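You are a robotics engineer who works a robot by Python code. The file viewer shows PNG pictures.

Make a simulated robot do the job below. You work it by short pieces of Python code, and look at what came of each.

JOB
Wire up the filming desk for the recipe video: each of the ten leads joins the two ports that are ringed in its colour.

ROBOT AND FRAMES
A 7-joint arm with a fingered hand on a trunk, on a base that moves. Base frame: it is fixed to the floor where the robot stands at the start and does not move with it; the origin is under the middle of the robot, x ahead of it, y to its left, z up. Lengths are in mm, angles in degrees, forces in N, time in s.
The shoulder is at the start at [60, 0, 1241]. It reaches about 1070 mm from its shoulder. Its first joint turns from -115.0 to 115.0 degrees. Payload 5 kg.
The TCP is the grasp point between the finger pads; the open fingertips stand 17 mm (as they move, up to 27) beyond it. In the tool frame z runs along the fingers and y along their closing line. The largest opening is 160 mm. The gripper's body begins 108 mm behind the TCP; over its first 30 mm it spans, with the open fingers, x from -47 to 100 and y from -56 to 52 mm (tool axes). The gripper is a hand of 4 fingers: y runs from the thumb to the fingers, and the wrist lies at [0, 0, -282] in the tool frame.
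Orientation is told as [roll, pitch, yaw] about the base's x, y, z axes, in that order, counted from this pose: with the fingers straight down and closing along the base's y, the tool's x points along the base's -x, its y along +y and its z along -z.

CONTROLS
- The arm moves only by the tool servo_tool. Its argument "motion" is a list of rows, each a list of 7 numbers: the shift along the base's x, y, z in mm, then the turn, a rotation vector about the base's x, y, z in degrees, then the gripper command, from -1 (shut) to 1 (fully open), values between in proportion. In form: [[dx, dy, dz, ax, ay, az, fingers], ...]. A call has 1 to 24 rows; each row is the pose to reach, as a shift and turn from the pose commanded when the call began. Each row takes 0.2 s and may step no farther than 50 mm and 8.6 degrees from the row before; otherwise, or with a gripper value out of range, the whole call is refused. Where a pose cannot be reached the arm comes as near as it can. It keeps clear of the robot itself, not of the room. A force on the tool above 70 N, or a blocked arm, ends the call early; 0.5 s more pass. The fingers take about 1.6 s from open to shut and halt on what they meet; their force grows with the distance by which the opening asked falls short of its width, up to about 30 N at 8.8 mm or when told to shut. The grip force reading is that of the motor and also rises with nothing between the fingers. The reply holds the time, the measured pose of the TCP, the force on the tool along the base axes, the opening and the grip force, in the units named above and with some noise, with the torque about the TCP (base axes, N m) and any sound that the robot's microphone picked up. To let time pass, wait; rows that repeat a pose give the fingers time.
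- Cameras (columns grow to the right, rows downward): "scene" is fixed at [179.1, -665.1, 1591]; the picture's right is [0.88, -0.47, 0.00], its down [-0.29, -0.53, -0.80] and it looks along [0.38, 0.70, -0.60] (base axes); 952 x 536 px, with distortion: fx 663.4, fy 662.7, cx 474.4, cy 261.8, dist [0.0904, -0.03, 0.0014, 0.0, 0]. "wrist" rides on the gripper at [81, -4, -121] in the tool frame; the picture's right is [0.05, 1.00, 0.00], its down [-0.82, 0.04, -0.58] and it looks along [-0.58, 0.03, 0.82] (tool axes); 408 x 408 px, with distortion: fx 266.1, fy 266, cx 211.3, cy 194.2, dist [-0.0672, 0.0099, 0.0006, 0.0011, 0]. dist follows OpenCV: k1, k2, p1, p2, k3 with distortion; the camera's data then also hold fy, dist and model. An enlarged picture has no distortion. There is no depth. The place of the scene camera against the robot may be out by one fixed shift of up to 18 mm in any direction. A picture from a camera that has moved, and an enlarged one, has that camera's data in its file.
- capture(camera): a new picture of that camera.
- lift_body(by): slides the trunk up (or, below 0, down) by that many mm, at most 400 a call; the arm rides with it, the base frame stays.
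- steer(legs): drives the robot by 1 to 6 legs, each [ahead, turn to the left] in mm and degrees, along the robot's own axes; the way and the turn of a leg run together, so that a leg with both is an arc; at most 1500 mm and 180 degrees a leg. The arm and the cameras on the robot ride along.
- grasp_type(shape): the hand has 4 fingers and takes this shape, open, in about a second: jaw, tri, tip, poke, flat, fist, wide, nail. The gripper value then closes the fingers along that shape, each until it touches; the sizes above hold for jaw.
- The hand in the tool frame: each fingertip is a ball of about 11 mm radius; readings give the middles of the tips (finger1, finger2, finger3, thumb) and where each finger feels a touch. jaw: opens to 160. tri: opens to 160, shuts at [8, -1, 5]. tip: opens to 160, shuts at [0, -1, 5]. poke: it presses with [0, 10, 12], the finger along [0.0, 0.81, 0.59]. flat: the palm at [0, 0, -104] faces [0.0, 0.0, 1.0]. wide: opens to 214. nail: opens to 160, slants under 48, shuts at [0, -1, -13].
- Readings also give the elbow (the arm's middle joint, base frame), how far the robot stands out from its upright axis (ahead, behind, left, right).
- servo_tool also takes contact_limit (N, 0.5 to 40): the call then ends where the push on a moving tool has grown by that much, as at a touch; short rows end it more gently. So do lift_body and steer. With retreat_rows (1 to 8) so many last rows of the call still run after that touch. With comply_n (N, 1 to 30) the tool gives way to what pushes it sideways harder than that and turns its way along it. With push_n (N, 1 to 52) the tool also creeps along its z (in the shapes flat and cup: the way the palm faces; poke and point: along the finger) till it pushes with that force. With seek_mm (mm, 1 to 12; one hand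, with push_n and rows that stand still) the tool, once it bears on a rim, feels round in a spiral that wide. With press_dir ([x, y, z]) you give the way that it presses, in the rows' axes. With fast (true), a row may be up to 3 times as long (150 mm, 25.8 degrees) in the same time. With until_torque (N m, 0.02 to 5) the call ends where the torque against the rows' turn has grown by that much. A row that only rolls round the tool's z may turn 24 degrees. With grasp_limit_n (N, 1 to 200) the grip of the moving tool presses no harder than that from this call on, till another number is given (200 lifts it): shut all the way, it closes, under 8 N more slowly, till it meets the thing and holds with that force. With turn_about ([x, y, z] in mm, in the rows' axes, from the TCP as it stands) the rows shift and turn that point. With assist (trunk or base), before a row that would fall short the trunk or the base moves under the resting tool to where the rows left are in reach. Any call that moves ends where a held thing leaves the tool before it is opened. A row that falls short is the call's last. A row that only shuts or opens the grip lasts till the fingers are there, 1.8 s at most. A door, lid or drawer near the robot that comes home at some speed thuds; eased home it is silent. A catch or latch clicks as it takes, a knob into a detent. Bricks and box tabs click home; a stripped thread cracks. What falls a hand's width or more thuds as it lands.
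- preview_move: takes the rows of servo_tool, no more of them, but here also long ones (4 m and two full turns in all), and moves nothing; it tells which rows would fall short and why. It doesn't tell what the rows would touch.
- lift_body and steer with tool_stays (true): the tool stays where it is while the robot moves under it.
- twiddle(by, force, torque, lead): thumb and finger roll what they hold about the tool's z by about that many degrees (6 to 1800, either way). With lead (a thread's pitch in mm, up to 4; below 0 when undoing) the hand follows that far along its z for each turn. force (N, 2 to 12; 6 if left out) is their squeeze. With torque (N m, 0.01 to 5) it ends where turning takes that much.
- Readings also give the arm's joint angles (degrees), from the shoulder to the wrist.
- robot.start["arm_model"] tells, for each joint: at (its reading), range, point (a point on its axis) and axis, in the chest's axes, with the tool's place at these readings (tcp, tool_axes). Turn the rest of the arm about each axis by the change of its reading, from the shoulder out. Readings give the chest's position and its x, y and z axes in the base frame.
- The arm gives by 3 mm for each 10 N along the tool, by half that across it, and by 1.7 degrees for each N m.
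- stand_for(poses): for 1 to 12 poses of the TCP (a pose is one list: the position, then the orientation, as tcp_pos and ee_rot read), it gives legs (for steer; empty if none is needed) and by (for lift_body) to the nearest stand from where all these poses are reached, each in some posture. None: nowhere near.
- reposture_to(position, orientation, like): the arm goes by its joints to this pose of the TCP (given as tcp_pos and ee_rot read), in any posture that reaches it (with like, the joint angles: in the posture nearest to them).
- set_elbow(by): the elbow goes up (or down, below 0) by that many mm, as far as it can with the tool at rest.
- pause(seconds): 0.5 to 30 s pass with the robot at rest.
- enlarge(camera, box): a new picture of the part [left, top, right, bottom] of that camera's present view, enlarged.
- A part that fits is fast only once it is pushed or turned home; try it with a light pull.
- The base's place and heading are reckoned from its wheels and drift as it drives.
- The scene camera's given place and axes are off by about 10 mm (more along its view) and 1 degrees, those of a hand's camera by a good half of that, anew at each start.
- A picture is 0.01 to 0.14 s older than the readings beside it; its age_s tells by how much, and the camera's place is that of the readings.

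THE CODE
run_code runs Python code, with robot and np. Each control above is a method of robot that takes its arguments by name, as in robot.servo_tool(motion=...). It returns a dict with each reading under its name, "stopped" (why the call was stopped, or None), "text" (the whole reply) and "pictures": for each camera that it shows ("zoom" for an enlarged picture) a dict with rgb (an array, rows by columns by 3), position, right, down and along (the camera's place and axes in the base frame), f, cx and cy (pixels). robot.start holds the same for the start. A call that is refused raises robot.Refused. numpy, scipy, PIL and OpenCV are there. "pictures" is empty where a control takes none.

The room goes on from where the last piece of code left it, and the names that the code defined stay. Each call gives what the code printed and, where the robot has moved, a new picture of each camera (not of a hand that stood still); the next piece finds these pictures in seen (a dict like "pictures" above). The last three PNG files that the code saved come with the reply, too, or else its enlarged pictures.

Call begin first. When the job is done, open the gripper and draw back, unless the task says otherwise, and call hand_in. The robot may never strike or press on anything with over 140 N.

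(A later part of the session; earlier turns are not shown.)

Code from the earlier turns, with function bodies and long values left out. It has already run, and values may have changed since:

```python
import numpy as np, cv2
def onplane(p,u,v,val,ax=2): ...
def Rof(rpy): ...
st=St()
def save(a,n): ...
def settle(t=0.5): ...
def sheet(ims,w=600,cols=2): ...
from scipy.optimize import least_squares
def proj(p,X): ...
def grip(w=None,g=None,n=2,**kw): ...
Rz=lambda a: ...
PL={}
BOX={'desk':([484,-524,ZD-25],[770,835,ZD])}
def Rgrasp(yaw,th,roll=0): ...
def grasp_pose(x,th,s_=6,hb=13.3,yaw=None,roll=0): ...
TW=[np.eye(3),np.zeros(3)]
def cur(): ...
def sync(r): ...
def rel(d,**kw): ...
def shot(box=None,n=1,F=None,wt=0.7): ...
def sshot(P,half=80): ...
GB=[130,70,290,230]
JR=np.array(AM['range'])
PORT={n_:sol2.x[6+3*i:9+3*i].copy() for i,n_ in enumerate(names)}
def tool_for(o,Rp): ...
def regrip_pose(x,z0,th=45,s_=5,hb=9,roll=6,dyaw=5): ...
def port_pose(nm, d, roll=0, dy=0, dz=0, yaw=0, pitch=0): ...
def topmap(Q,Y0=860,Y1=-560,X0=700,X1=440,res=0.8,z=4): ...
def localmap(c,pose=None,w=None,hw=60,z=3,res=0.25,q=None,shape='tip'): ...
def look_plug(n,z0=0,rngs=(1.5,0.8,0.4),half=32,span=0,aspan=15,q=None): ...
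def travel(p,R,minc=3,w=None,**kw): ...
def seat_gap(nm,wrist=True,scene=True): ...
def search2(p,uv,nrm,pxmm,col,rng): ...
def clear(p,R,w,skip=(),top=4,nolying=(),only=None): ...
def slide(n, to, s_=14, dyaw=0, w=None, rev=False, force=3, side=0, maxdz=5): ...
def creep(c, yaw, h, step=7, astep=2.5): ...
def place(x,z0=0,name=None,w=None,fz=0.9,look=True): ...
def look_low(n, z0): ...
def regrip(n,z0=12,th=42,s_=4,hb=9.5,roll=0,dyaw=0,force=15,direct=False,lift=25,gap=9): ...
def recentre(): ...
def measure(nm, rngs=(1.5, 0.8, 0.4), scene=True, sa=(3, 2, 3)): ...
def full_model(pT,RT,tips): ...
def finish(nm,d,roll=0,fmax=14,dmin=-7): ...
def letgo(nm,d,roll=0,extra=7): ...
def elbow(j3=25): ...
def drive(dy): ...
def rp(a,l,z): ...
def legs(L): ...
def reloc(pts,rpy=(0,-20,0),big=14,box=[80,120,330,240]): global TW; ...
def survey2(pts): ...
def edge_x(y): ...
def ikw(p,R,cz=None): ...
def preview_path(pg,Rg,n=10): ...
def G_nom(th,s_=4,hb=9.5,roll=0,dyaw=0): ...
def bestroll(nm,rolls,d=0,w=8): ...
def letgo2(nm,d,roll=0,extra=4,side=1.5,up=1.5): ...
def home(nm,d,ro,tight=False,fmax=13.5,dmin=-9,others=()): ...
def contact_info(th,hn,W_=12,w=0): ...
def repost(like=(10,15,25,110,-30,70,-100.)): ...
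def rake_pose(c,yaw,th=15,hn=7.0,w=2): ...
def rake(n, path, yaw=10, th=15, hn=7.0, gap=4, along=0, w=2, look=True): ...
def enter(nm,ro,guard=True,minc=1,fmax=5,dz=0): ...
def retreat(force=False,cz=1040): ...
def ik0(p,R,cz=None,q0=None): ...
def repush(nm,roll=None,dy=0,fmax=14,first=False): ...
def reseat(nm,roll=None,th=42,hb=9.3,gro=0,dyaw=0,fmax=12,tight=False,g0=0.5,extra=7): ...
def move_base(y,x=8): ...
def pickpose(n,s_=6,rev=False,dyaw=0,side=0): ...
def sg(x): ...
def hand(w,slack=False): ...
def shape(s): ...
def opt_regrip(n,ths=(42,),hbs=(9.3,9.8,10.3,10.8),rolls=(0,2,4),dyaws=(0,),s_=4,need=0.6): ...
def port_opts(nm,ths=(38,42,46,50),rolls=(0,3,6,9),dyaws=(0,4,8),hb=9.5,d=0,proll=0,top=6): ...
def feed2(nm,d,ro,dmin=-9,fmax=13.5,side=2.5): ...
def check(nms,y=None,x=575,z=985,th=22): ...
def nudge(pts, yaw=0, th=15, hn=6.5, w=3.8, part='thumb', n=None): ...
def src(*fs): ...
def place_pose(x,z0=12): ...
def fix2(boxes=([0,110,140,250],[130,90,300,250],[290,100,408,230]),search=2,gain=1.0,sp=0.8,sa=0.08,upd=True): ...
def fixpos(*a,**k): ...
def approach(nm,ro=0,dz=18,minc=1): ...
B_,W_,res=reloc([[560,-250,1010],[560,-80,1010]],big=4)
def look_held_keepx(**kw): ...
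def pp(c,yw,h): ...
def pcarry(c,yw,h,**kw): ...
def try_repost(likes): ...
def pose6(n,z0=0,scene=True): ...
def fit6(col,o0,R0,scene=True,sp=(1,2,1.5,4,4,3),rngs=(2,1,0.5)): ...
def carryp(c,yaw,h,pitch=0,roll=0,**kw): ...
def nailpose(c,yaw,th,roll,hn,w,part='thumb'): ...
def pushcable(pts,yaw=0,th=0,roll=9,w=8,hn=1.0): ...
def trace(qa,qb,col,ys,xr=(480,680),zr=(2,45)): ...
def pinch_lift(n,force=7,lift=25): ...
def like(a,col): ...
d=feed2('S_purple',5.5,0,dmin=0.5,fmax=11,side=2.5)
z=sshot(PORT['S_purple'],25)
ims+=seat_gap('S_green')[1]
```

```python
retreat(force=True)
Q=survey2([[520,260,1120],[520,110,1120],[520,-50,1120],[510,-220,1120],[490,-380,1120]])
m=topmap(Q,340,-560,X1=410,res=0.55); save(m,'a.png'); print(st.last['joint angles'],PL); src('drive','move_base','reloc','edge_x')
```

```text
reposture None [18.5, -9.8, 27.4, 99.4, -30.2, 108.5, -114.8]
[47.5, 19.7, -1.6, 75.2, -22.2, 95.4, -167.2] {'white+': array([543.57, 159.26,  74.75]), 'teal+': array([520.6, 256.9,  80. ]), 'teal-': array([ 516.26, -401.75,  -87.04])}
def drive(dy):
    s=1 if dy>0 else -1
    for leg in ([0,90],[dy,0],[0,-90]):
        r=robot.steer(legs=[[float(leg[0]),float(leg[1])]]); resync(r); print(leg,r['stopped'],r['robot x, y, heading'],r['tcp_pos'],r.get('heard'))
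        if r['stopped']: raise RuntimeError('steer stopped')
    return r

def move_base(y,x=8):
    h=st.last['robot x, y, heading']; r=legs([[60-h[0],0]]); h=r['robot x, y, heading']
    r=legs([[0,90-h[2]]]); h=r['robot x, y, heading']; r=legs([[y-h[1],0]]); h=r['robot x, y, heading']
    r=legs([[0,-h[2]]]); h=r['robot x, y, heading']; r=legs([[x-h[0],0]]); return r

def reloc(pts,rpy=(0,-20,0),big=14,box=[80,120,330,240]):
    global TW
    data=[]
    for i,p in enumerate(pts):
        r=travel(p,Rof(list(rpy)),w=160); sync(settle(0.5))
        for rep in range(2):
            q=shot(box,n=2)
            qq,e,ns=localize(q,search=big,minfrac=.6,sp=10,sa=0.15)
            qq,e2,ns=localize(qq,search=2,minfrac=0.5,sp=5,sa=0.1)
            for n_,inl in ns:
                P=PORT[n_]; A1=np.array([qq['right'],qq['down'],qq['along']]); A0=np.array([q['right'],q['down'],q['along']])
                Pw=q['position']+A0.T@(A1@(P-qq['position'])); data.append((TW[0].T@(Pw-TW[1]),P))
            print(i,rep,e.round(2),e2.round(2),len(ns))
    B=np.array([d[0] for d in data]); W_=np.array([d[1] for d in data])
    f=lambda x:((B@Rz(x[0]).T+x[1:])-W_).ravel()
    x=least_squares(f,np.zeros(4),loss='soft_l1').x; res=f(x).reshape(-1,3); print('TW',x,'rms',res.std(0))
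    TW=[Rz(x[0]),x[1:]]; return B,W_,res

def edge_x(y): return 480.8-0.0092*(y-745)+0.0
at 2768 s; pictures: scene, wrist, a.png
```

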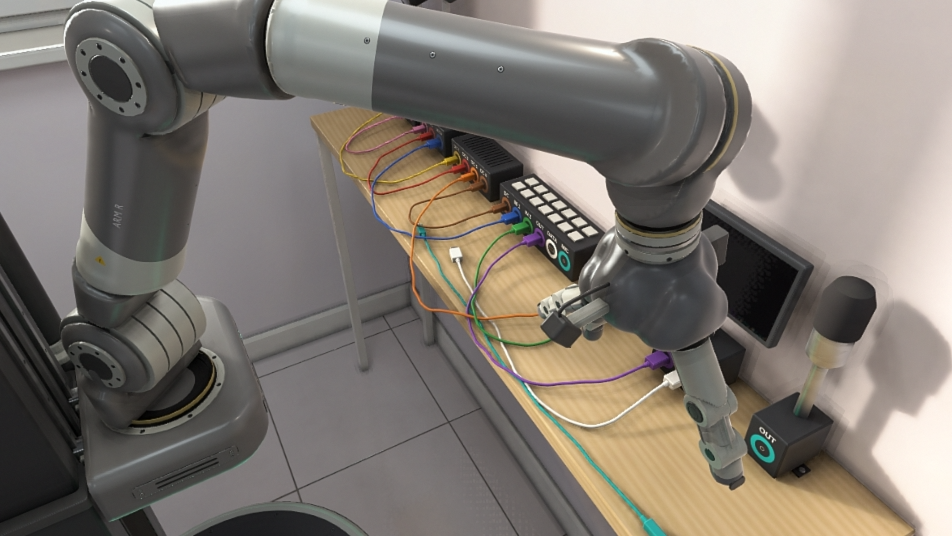

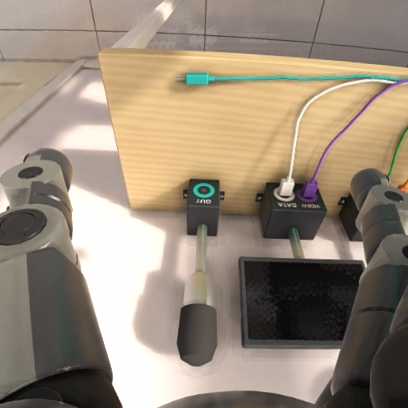

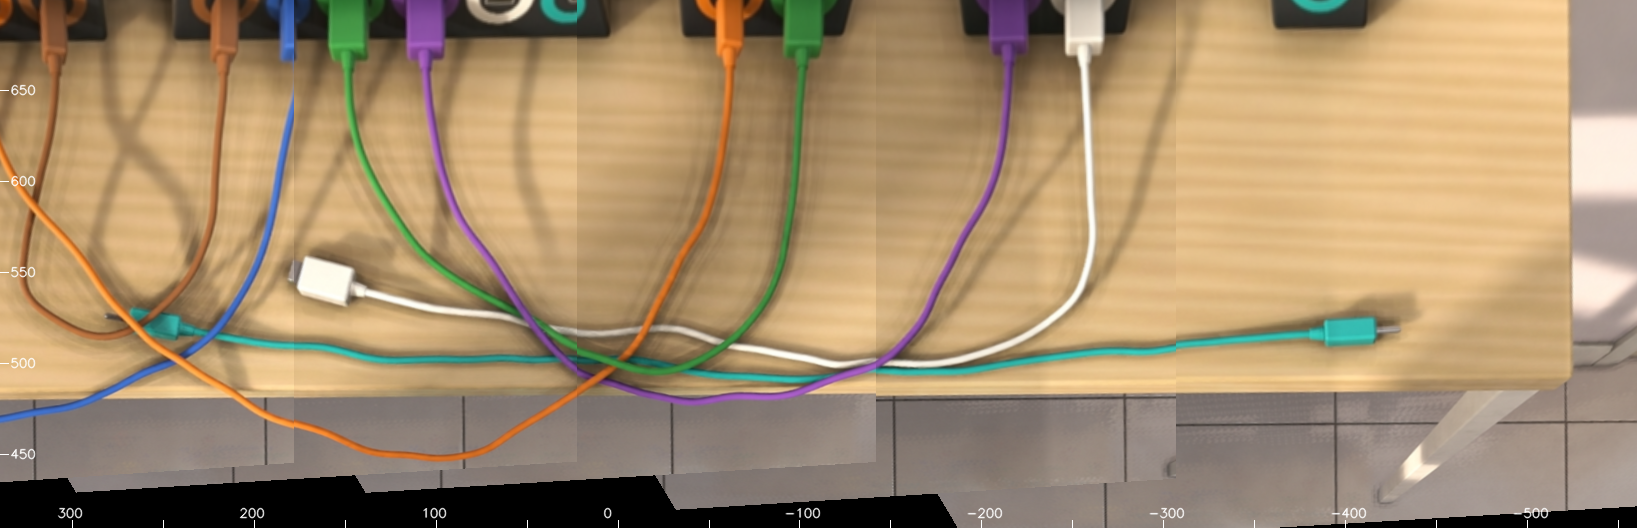

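```python
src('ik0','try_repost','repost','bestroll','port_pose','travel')
print([ (j['range']) for j in robot.start['arm_model']['joints']] if 'joints' in robot.start['arm_model'] else robot.start['arm_model'].keys())
print(BOX['desk'],PORT['X_teal'],{k:v for k,v in BOX.items() if k[0] in 'XMm'})
print(st.last['robot x, y, heading'],TW)
save(shot(GB)['rgb'],'a.png')
```

```text
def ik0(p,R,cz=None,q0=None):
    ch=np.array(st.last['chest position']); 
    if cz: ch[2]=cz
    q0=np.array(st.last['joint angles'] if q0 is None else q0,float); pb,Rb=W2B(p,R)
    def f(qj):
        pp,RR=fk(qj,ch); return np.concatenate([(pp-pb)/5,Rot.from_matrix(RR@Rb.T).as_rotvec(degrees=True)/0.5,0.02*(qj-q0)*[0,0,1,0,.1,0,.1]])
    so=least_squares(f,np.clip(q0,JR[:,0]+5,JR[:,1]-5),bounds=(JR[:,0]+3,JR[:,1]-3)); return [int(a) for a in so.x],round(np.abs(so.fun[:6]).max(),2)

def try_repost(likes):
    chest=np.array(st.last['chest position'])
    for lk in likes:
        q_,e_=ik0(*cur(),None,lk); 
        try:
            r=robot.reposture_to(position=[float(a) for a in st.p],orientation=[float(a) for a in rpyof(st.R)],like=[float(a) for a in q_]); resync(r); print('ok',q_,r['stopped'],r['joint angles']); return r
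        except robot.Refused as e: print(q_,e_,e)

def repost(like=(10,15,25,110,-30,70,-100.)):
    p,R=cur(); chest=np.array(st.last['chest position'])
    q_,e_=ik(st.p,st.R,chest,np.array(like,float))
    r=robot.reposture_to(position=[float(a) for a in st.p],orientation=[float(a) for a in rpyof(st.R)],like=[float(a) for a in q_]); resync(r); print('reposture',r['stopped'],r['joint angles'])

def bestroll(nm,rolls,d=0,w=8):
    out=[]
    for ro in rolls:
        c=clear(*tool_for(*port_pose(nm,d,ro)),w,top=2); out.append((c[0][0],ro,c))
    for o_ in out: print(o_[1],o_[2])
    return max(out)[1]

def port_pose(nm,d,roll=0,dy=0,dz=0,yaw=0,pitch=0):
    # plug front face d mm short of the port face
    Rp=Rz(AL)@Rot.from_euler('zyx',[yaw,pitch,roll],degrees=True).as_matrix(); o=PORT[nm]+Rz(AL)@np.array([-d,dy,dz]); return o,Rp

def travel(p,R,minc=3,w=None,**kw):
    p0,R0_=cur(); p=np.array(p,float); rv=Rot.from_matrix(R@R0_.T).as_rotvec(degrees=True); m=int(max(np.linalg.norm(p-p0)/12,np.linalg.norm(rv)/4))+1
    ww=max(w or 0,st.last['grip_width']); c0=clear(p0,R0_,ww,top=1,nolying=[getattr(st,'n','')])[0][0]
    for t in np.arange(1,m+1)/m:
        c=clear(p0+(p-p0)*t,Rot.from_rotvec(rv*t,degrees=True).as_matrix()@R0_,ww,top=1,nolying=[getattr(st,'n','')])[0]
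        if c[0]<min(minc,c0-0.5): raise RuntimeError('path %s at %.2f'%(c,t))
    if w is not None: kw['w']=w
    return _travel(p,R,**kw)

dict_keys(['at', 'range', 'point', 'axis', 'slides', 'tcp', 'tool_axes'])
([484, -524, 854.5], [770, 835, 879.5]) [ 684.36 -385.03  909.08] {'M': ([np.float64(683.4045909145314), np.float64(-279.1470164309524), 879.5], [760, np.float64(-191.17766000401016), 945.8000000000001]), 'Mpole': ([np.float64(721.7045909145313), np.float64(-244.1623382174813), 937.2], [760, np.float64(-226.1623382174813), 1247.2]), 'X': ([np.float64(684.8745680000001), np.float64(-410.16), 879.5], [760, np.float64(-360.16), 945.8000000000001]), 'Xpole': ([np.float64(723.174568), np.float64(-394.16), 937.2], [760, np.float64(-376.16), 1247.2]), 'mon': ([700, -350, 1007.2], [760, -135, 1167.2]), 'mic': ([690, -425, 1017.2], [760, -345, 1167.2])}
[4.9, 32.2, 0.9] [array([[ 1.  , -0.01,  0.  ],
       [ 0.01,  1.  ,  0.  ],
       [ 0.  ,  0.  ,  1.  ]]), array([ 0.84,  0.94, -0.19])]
at 2768 s; pictures: a.png
```

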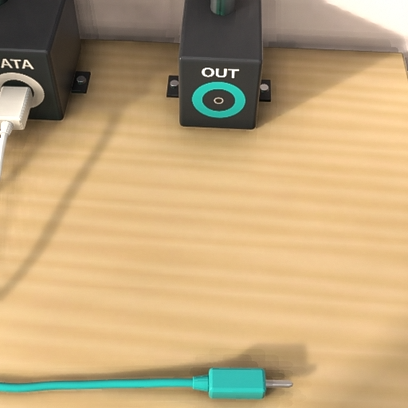

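```python
print(JR.tolist())
q=st.last['joint angles']
print('pick',ik0(*pickpose('teal-',14),1040,[47,20,0,75,-22,95,-80]))
xe=np.array([498,-500,-90.]); print('slide end',ik0(*grasp_pose(xe,0,14,hb=14.1),1040,[47,40,0,75,-22,75,-80]))
Pe=regrip_pose(xe,0,46,4,11.1,15,0); 
for cz in (950,1040): print('edge',cz,ik0(*Pe,cz,[47,20,0,100,-22,45,-80]))
G0=st.G; st.G=G_nom(46,4,11.1,15,0); st.col='teal'; st.slack=True
for ro in (0,-5,5):
    P=tool_for(*port_pose('X_teal',0,ro)); print('X',ro,clear(*P,8,top=3),ik0(*P,950,[47,20,0,100,-22,45,-120]),ik0(*P,1040,[47,20,0,100,-22,45,-120]))
for ro in (0,-5,-10,5):
    P=tool_for(*port_pose('X_teal',0,ro)); print('X',ro,clear(*P,8,top=3))
st.slack=False
for yw_ in (75,85,95,105):
    P=regrip_pose(np.array([510,140,yw_]),12,42,3.5,10,9,8)
    print(yw_,ik0(*P,990,[76,43,83,122,-13,43,-157]),ik0(*P,990,[30,30,20,110,100,-60,50]),ik0(*P,990,[30,30,20,110,-60,60,150]))
save(shot(GB)['rgb'],'a.png')
```

```text
[[-112.0, 112.0], [-18.0, 155.0], [-147.0, 147.0], [2.0, 147.0], [-164.0, 164.0], [-164.0, 164.0], [-172.0, 172.0]]
pick ([45, 35, 0, 81, -20, 73, -67], np.float64(0.0))
slide end ([53, 44, 0, 67, -20, 78, -74], np.float64(0.0))
edge 950 ([41, 18, 0, 111, -82, 29, 23], np.float64(0.0))
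edge 1040 ([41, 27, 0, 114, 86, -28, -113], np.float64(0.0))
X 0 [(9.2, 'nails', 'X'), (13.5, 'thumb', 'X'), (13.6, 'idleFs', 'M')] ([72, 36, 30, 83, 21, 55, -168], np.float64(0.02)) ([78, 46, 38, 87, 18, 43, -168], np.float64(0.02))
X -5 [(4.6, 'idleFs', 'M'), (9.2, 'nails', 'X'), (13.4, 'idleRs', 'plug_M_white')] ([73, 35, 31, 86, 21, 49, -168], np.float64(0.02)) ([78, 44, 39, 90, 18, 38, -168], np.float64(0.02))
X 5 [(9.2, 'nails', 'X'), (13.3, 'nails', 'desk'), (13.5, 'thumb', 'X')] ([71, 38, 28, 80, 22, 61, -168], np.float64(0.02)) ([77, 47, 36, 84, 19, 49, -168], np.float64(0.02))
X 0 [(9.2, 'nails', 'X'), (13.5, 'thumb', 'X'), (13.6, 'idleFs', 'M')]
X -5 [(4.6, 'idleFs', 'M'), (9.2, 'nails', 'X'), (13.4, 'idleRs', 'plug_M_white')]
X -10 [(0.3, 'idleFs', 'M'), (9.2, 'nails', 'X'), (9.8, 'idleR', 'boot_M_white')]
X 5 [(9.2, 'nails', 'X'), (13.3, 'nails', 'desk'), (13.5, 'thumb', 'X')]
75 ([75, 57, 87, 115, -35, 67, -168], np.float64(0.0)) ([73, 80, 101, 115, 160, -81, 74], np.float64(0.03)) ([31, 18, 20, 115, 16, 78, 136], np.float64(0.0))
85 ([69, 72, 94, 109, -55, 84, -168], np.float64(0.0)) ([64, 94, 110, 109, 160, -103, 85], np.float64(0.07)) ([29, 22, 20, 109, 8, 85, 131], np.float64(0.0))
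95 ([58, 97, 112, 105, -89, 114, -168], np.float64(2.29)) ([56, 103, 115, 106, 160, -117, 89], np.float64(3.99)) ([26, 26, 20, 103, 0, 92, 126], np.float64(0.0))
105 ([54, 97, 113, 108, -89, 115, -168], np.float64(9.21)) ([53, 103, 111, 104, 160, -118, 82], np.float64(8.9)) ([23, 30, 20, 97, -7, 99, 119], np.float64(0.0))
at 2768 s; pictures: a.png
```

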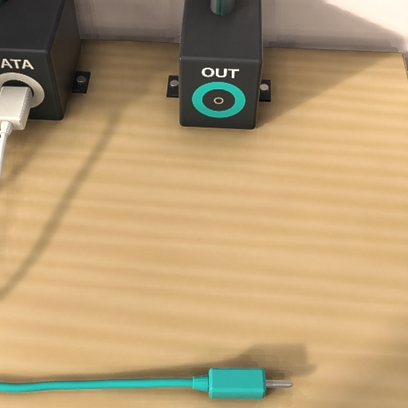

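```python
r=travel([430,-300,1200],Rgrasp(-60,20,0),w=160); print(r['joint angles'])
ims=[]
for p,yw_,th_ in (([400,-400,1250],-90,65),([300,-450,1250],-130,65)):
    R=Rgrasp(yw_,th_,0); t=preview_path(np.array(p,float),R); print(t[:60])
    if 'every row' in t:
        r=travel(p,R); print(r['joint angles']); q=shot([0,0,408,408]); ims.append(q['rgb']); Qr=q
print({k:v for k,v in st.last.items() if 'stand' in k or 'out' in k})
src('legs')
save(sheet(ims,700,2),'a.png')
```

```text
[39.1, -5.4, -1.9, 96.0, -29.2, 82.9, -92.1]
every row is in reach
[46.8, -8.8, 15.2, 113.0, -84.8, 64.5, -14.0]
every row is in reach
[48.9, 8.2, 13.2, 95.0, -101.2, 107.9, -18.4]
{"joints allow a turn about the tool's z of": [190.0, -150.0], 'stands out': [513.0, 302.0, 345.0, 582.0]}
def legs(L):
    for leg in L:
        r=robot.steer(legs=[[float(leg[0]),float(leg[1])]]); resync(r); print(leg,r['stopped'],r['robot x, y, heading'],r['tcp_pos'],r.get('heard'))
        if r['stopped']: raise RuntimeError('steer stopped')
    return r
at 2776 s; pictures: scene, wrist, a.png
```

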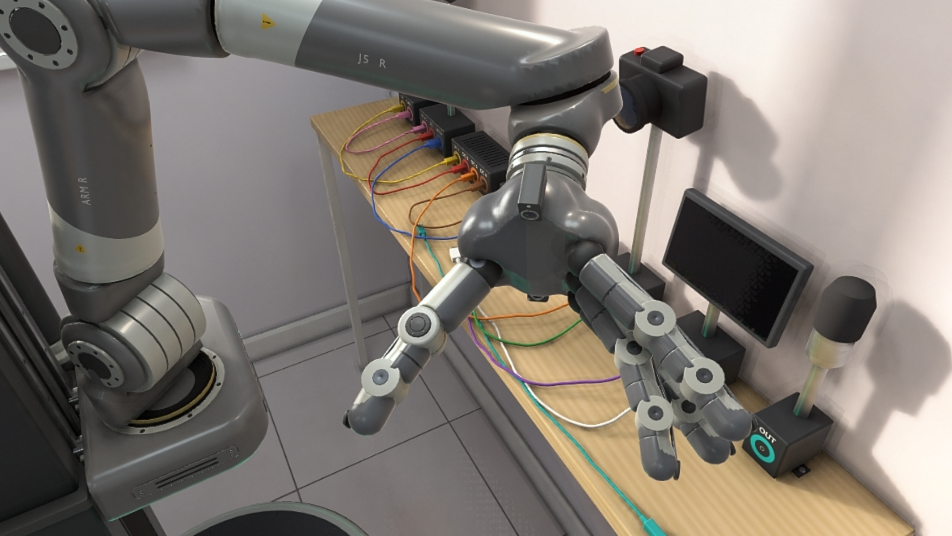

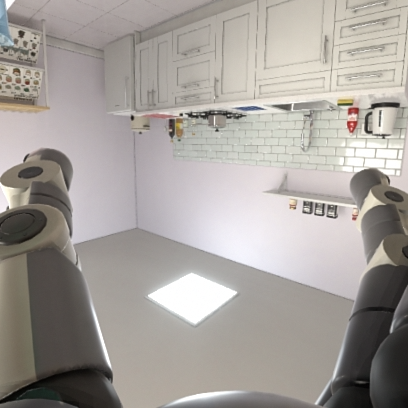

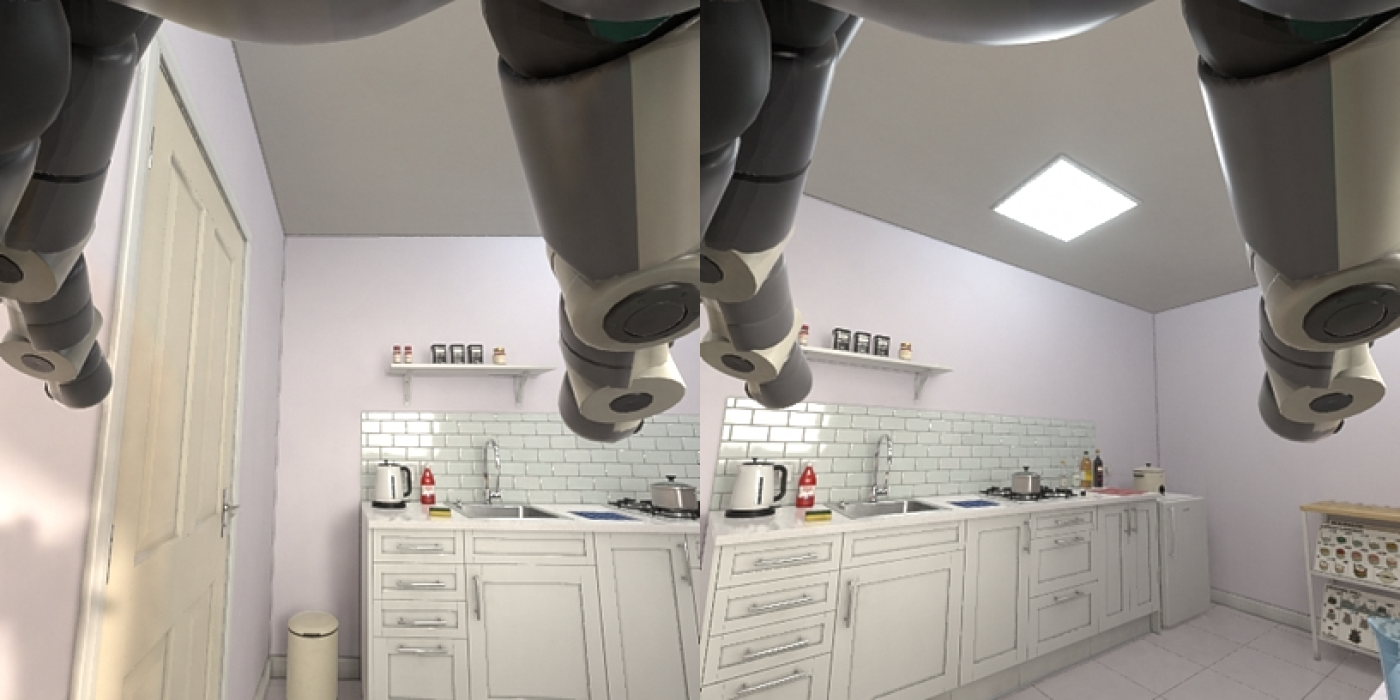

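```python
ims=[]
for p,yw_,th_ in (([250,-450,1200],-150,5),([300,-400,1200],-100,5)):
    R=Rgrasp(yw_,th_,0); t=preview_path(np.array(p,float),R); print(t[:60])
    if 'every row' in t:
        r=travel(p,R); print(r['joint angles']); q=shot([0,0,408,408]); ims.append(q['rgb']); 
        im=ims[-1].copy()
        for X in range(-600,601,200):
            for Y in range(-1200,1,200):
                P=np.array([X,Y,0.])
                if (P-q['position'])@q['along']>200:
                    uv=proj(q,P); u,v=int(uv[0]),int(uv[1])
                    if 0<u<im.shape[1] and 0<v<im.shape[0]: cv2.circle(im,(u,v),3,(255,0,0),-1); cv2.putText(im,'%d,%d'%(X/100,Y/100),(u+4,v),0,0.5,(200,0,0),1,cv2.LINE_AA)
        ims[-1]=im
save(sheet(ims,800,2),'a.png')
```

```text
every row is in reach
[75.4, 11.1, 8.9, 75.0, -42.6, 111.2, -41.9]
every row is in reach
[74.1, 5.4, 13.1, 82.2, -36.0, 105.6, -83.2]
at 2781 s; pictures: scene, wrist, a.png
```

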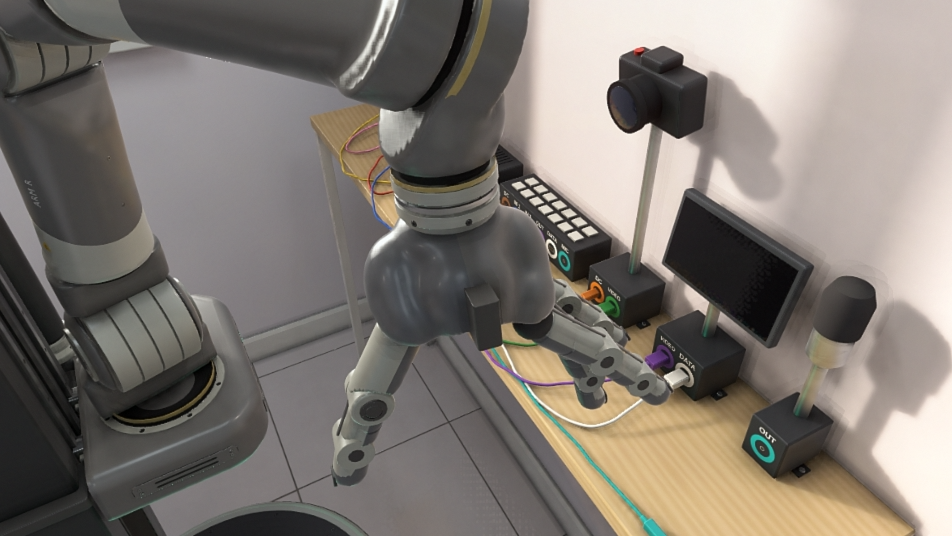

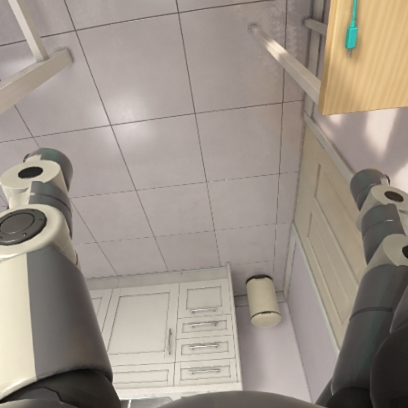

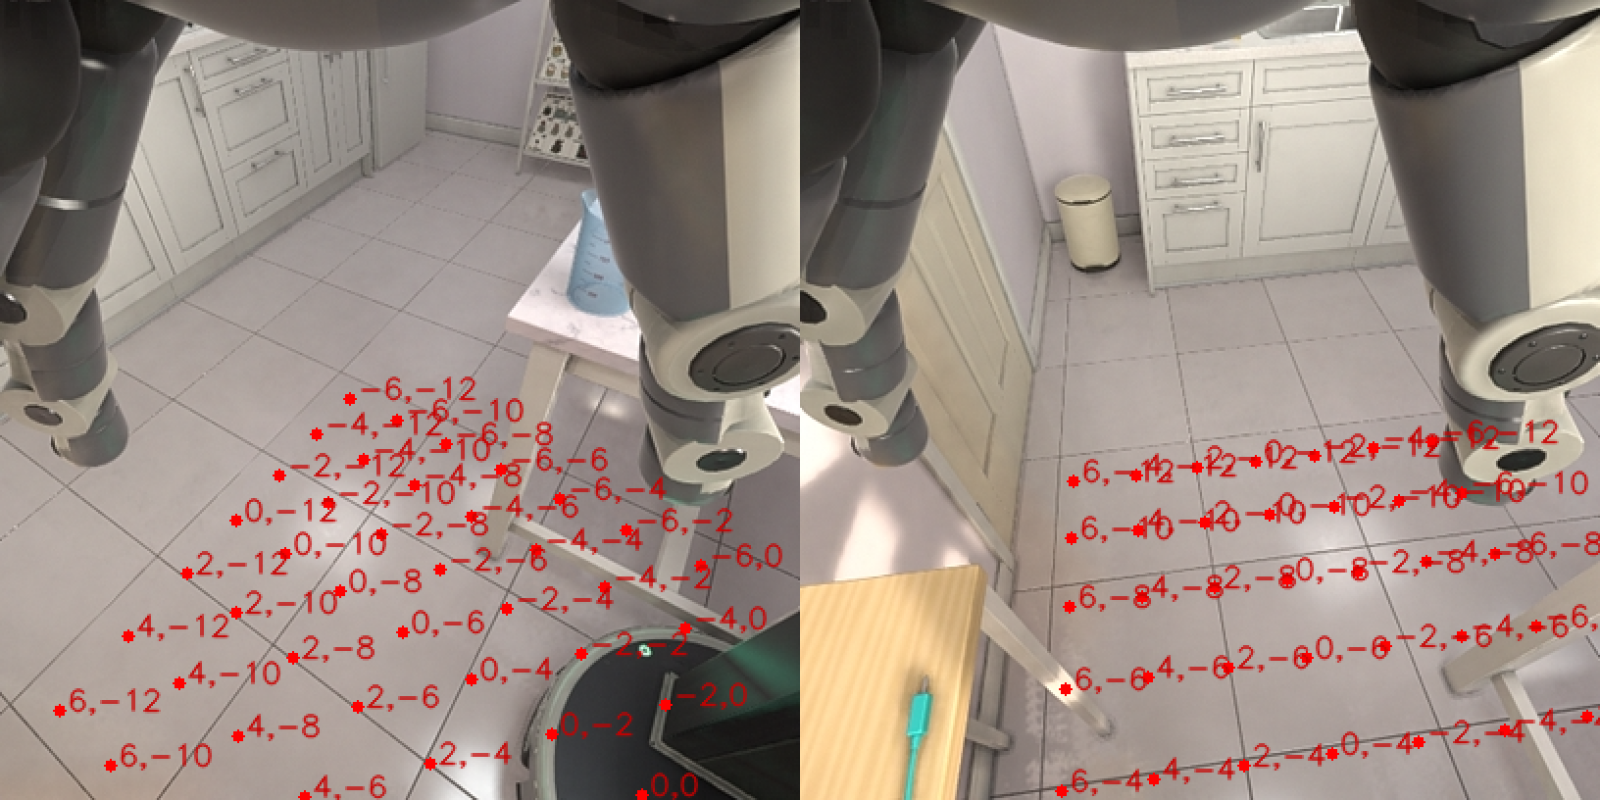

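```python
r=travel([430,-200,1200],Rgrasp(-45,0,0),w=30); r=travel([430,60,1180],Rof([0,0,0]),w=30); repost(); r=settle(0.5)
print(r['stands out'],r['elbow'] if 'elbow' in r else None,r['chest position'],r['joint angles'],r['robot x, y, heading'])
save(shot(GB)['rgb'],'a.png')
```

```text
reposture None [26.3, -11.5, 24.2, 101.3, -29.9, 108.2, -125.8]
[488.0, 302.0, 345.0, 345.0] [36.0, 64.0, 1429.5] [7.3, 31.3, 1041.4] [26.4, -11.5, 24.2, 101.3, -29.9, 108.2, -125.8] [4.9, 32.2, 0.9]
at 2789 s; pictures: scene, wrist, a.png
```

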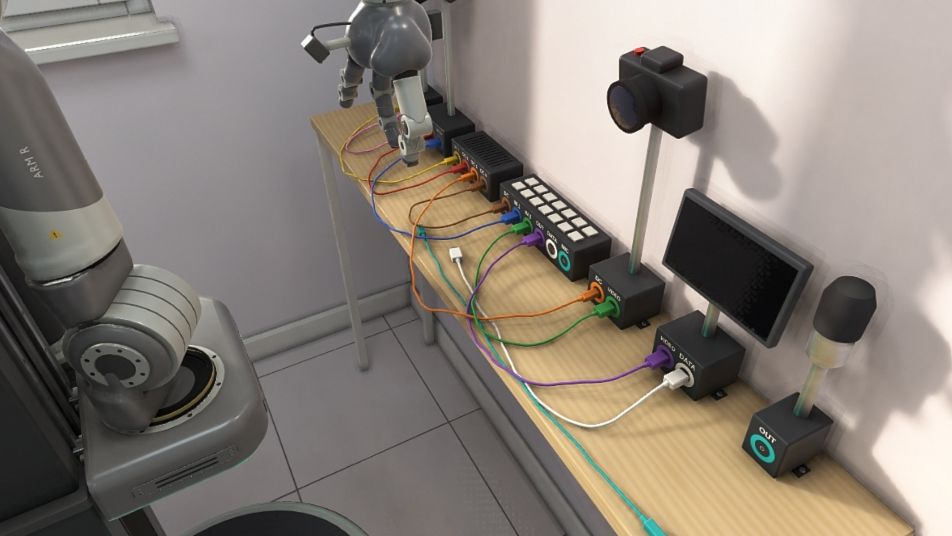

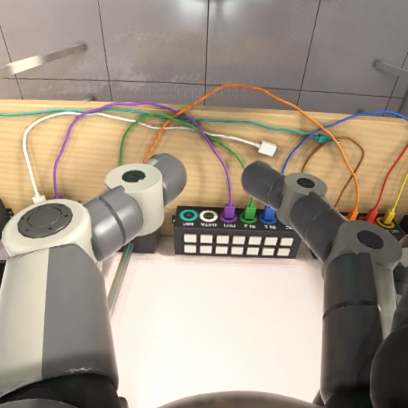

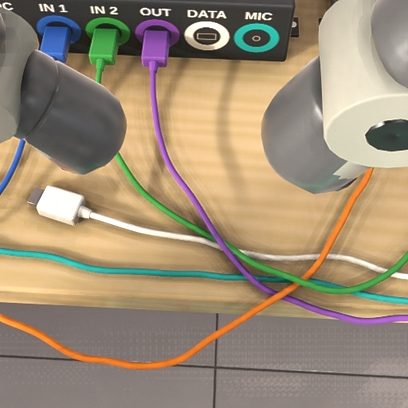

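```python
h=st.last['robot x, y, heading']; r=legs([[72-h[0],0]]); h=r['robot x, y, heading']
r=legs([[0,90-h[2]]]); h=r['robot x, y, heading']; r=legs([[-230-h[1],0]]); h=r['robot x, y, heading']
r=legs([[0,-h[2]]]); h=r['robot x, y, heading']; r=legs([[12-h[0],0]])
print(cur()[0])
save(shot([0,0,408,408])['rgb'],'a.png')
```

```text
[67.1, 0] None [70.5, 33.4, 1.1] [495.7, 58.0, 1180.3] None
[0, 88.9] None [72.3, 32.8, 88.8] [64.9, 454.4, 1181.0] None
[-262.8, 0] None [68.6, -230.2, 88.6] [59.9, 197.3, 1180.5] None
[0, -88.6] None [67.7, -231.6, 2.4] [490.3, -191.8, 1180.4] None
[-55.7, 0] None [12.5, -230.4, 2.2] [434.7, -195.6, 1180.8] None
[ 437.02 -191.35 1180.61]
at 2802 s; pictures: scene, wrist, a.png
```

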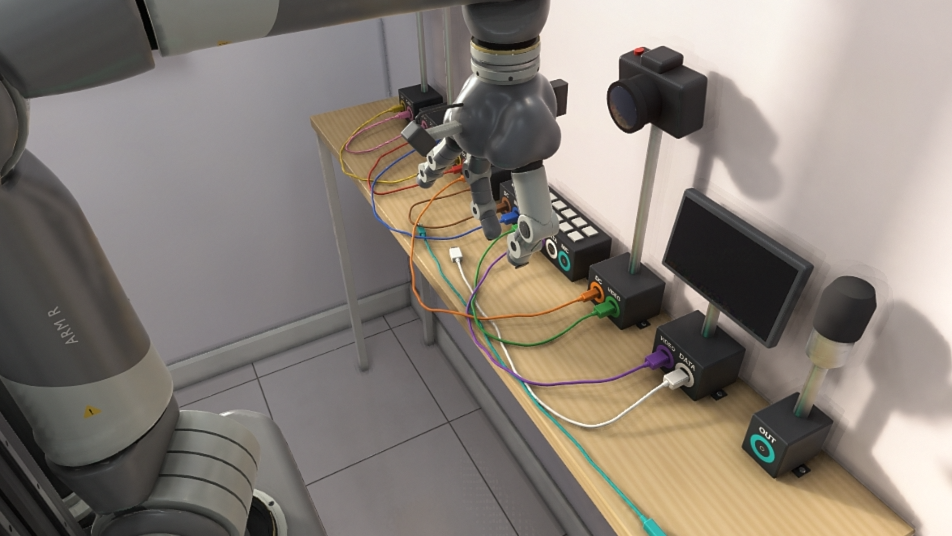

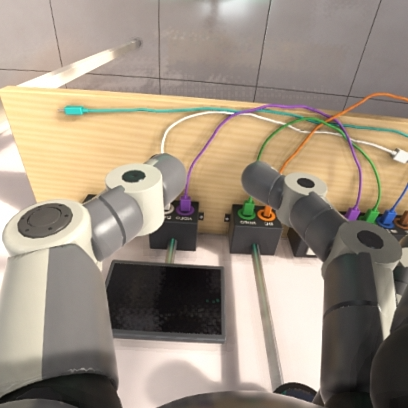

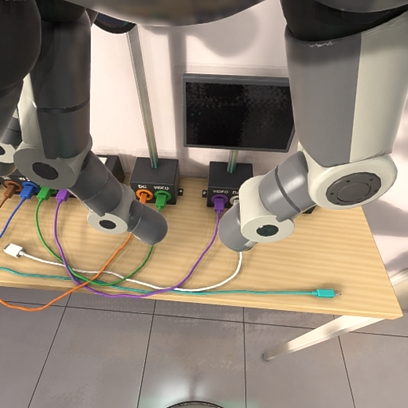

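```python
B_,W_,res=reloc([[540,-320,1020],[540,-150,1020],[540,60,1020]])
B_,W_,res=reloc([[545,90,1010],[545,-100,1010],[545,-330,1010]],big=4)
print(np.c_[W_,res].round(1)[::2])
save(shot([0,0,408,408])['rgb'],'a.png'); print(st.last['joint angles'])
```

```text
0 0 [0. 0. 0. 0. 0. 0.] [0. 0. 0. 0. 0. 0.] 0
0 1 [0. 0. 0. 0. 0. 0.] [0. 0. 0. 0. 0. 0.] 0
1 0 [0. 0. 0. 0. 0. 0.] [0. 0. 0. 0. 0. 0.] 0
1 1 [0. 0. 0. 0. 0. 0.] [0. 0. 0. 0. 0. 0.] 0
2 0 [0. 0. 0. 0. 0. 0.] [0. 0. 0. 0. 0. 0.] 0
2 1 [0. 0. 0. 0. 0. 0.] [0. 0. 0. 0. 0. 0.] 0
Traceback (most recent call last):
  File "code348", line 1, in <module>
    B_,W_,res=reloc([[540,-320,1020],[540,-150,1020],[540,60,1020]])
              ~~~~~^^^^^^^^^^^^^^^^^^^^^^^^^^^^^^^^^^^^^^^^^^^^^^^^^
  File "code89", line 16, in reloc
    x=least_squares(f,np.zeros(4),loss='soft_l1').x; res=f(x).reshape(-1,3); print('TW',x,'rms',res.std(0))
      ~~~~~~~~~~~~~^^^^^^^^^^^^^^^^^^^^^^^^^^^^^^
  File "code89", line 15, in <lambda>
    f=lambda x:((B@Rz(x[0]).T+x[1:])-W_).ravel()
                 ~^~~~~~~~~~~
ValueError: matmul: Input operand 1 has a mismatch in its core dimension 0, with gufunc signature (n?,k),(k,m?)->(n?,m?) (size 3 is different from 0)
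at 2810 s; pictures: scene, wrist, 4225_zoom.png, 4226_zoom.png, 4227_zoom.png
```

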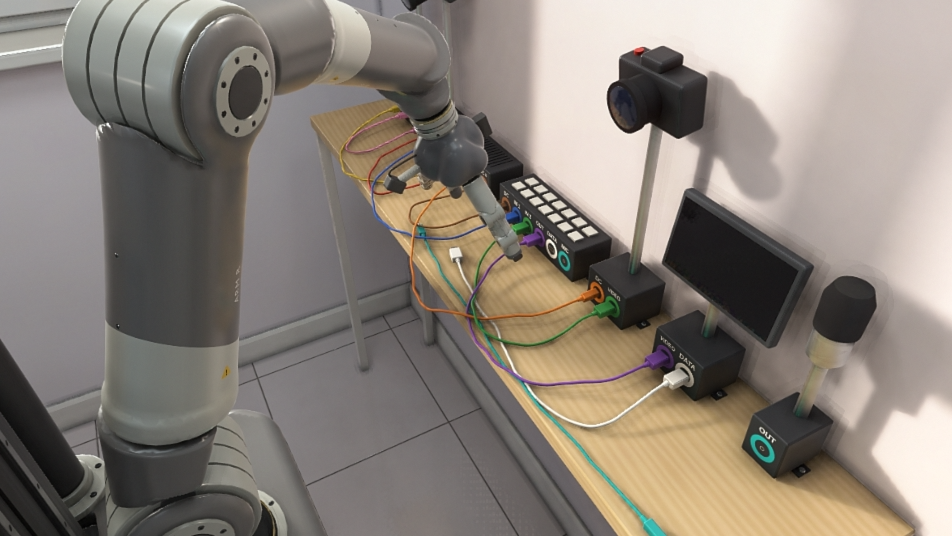

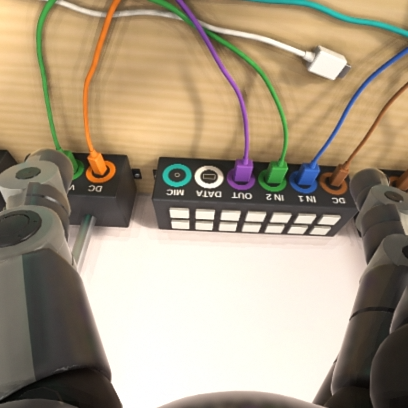

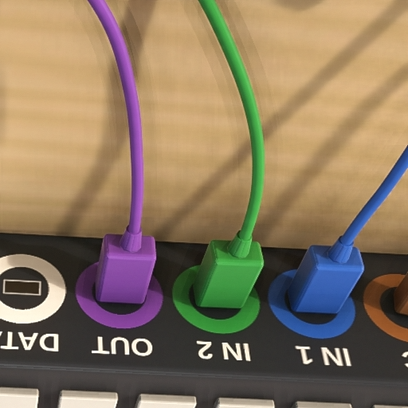

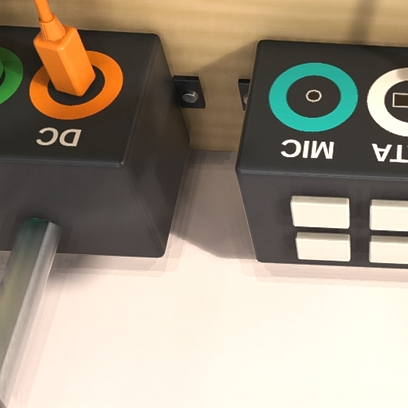

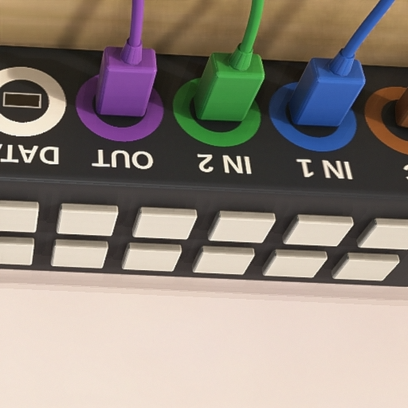

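```python
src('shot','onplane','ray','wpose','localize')
q=shot([60,120,360,240],n=2); im=q['rgb'].copy()
for n_ in PORT:
    uv=proj(q,PORT[n_]); 
    if 0<uv[0]<im.shape[1] and 0<uv[1]<im.shape[0]: cv2.circle(im,(int(uv[0]),int(uv[1])),4,(255,0,0),-1); cv2.putText(im,n_,(int(uv[0])-20,int(uv[1])-8),0,0.4,(255,255,0),1)
print(im.shape); save(im,'a.png'); qC=q
```

```text
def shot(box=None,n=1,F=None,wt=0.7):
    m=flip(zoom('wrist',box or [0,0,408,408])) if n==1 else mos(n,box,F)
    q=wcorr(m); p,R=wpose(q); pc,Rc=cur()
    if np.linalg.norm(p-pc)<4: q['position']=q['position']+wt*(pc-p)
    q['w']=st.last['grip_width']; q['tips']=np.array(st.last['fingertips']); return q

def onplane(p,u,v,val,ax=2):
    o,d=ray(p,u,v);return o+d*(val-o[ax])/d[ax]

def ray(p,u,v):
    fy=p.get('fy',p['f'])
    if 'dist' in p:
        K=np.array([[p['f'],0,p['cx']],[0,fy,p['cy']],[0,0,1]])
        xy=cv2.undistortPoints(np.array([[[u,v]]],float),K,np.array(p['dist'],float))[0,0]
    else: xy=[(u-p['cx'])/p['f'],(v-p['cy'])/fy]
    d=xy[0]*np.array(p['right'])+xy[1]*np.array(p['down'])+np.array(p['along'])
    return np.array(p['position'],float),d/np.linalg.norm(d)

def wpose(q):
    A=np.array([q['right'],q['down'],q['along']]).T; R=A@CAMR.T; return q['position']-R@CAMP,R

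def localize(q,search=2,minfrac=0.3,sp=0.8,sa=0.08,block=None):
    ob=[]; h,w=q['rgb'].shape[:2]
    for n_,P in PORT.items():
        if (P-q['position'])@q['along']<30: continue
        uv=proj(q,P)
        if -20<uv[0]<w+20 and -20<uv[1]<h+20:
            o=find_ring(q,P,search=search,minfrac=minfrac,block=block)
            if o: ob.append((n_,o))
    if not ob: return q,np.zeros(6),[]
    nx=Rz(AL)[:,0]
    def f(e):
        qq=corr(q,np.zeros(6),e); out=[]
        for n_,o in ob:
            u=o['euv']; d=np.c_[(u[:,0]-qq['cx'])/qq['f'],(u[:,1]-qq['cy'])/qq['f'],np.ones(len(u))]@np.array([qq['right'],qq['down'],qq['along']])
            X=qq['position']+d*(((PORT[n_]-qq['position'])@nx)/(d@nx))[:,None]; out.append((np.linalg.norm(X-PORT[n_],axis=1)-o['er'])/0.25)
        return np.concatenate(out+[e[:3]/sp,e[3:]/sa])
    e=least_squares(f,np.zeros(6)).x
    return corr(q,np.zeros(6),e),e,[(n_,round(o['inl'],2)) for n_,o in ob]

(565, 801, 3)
at 2810 s; pictures: a.png
```

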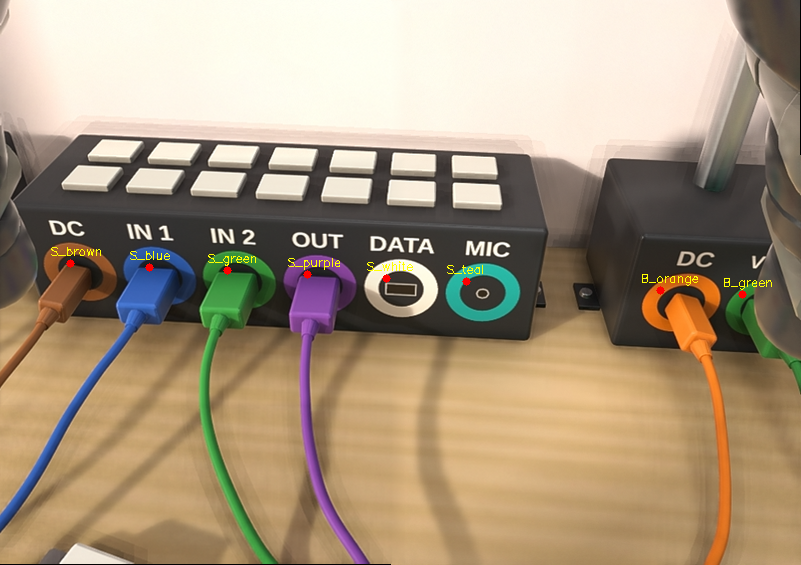

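```python
obs={'S_teal':(483,293),'S_white':(401,290),'S_purple':(320,285),'S_green':(239,280),'S_blue':(159,276),'S_brown':(80,272),'B_orange':(682,303)}
Pw=np.array([onplane(qC,*uv,PORT[n_][2]) for n_,uv in obs.items()]); Wp=np.array([PORT[n_] for n_ in obs]); print((Pw-Wp).round(1))
Bp=(Pw-TW[1])@TW[0]
f=lambda x:((Bp@Rz(x[0]).T+[x[1],x[2],TW[1][2]])-Wp)[:,:2].ravel()
x=least_squares(f,np.zeros(3)).x; print(x,f(x).round(1)); TW=[Rz(x[0]),np.array([x[1],x[2],TW[1][2]])]
sync(settle(0.5))
B_,W_,res=reloc([[545,60,1015],[545,-150,1015],[545,-330,1015]],big=4)
print(np.c_[W_,res].round(1)[::2]); save(shot([0,0,408,408])['rgb'],'a.png')
```

```text
[[-7.8 -7.2  0. ]
 [-8.4 -7.2  0. ]
 [-7.5 -7.3  0. ]
 [-6.6 -7.   0. ]
 [-6.4 -7.   0. ]
 [-6.2 -7.3  0. ]
 [-8.3 -7.5  0. ]]
[0.92 8.93 2.51] [ 0.1 -0.  -0.8  0.  -0.3 -0.1  0.3  0.2  0.2  0.2  0.1 -0.1  0.4 -0.3]
0 0 [-0.18 -1.61  0.75  0.03  0.14  0.19] [ 0.33  0.41  0.14 -0.04  0.06 -0.06] 6
0 1 [-0.21 -1.64  0.71  0.03  0.13  0.2 ] [ 0.36  0.42  0.18 -0.04  0.06 -0.06] 6
1 0 [ 0.32 -0.61  0.26 -0.06  0.09 -0.01] [ 0.15  0.05  0.19 -0.    0.04 -0.01] 4
1 1 [ 0.35 -0.64  0.3  -0.05  0.1  -0.  ] [ 0.14  0.05  0.18 -0.    0.04 -0.01] 4
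2 0 [-0.25 -1.46  0.32  0.15  0.1   0.03] [ 0.2   0.04  0.21 -0.01  0.05 -0.  ] 3
2 1 [-0.23 -1.46  0.33  0.15  0.1   0.03] [ 0.17  0.03  0.18 -0.01  0.04  0.  ] 3
TW [ 0.96  8.47  1.26 -0.23] rms [0.28 0.06 0.12]
[[ 679.4  181.3  909.4    0.2   -0.1   -0. ]
 [ 680.   105.3  909.4    0.1   -0.1   -0. ]
 [ 680.7   29.3  909.4   -0.    -0.1   -0.1]
 [ 679.4  181.3  909.4    0.2   -0.1   -0. ]
 [ 680.   105.3  909.4    0.1   -0.1   -0. ]
 [ 680.7   29.3  909.4   -0.    -0.1   -0.1]
 [ 681.5  -61.6  909.4   -0.5    0.1    0.2]
 [ 682.7 -216.3  909.4   -0.3    0.1    0. ]
 [ 681.5  -61.6  909.4   -0.4    0.1    0.2]
 [ 682.7 -216.3  909.4   -0.3    0.1    0. ]
 [ 682.7 -216.3  909.4    0.3    0.1   -0.2]
 [ 684.4 -385.   909.1    0.4    0.1    0.2]
 [ 683.  -254.3  909.3    0.3    0.1   -0.1]]
at 2817 s; pictures: scene, wrist, a.png
```

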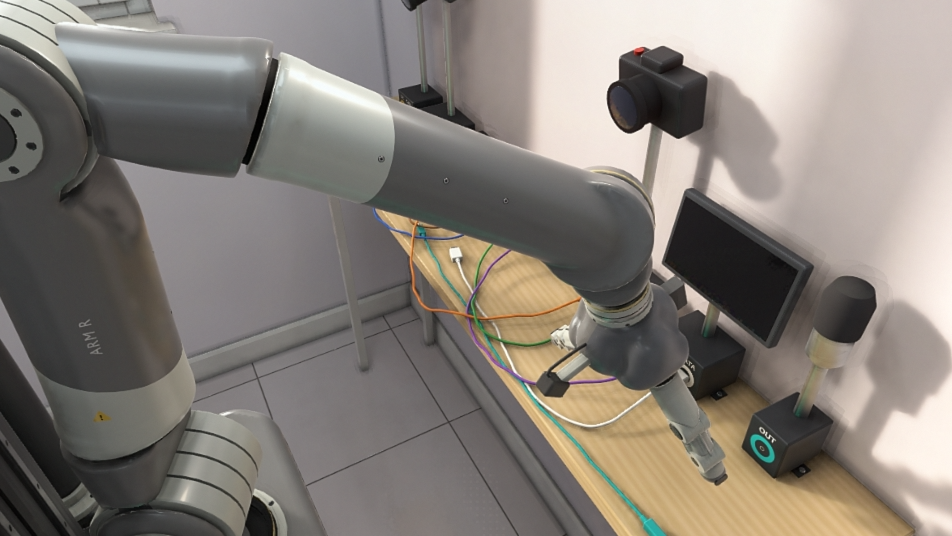

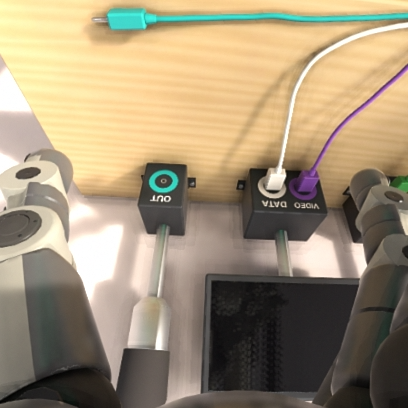

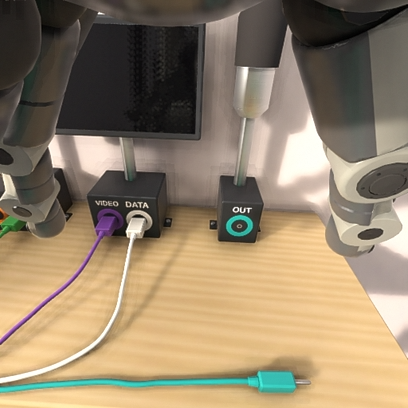

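```python
r=travel([520,-200,1060],Rof([0,-5,0]),w=40)
r=travel([520,60,1040],Rgrasp(50,0,0),w=30); print(r['joint angles'])
pg,Rg=pickpose('white+',14); r=travel(pg+[0,0,50],Rg,w=29); print(r['joint angles'])
PL['white+'],info=look_plug('white+',span=4,aspan=10)
pg,Rg=pickpose('white+',14)
m=localmap([545,170],(pg,Rg),(29,19),hw=75)
save(sheet([m,info['im']],600,2),'a.png')
```

```text
[3.4, 18.2, 39.9, 93.2, -35.2, 87.3, -124.4]
[-9.2, 34.8, 40.5, 85.4, -46.7, 81.0, -131.2]
look white+ [546.19 158.01  75.06] d [ 2.62 -1.25  0.31] 138 140 0.9942893385887146
at 2823 s; pictures: scene, wrist, a.png
```

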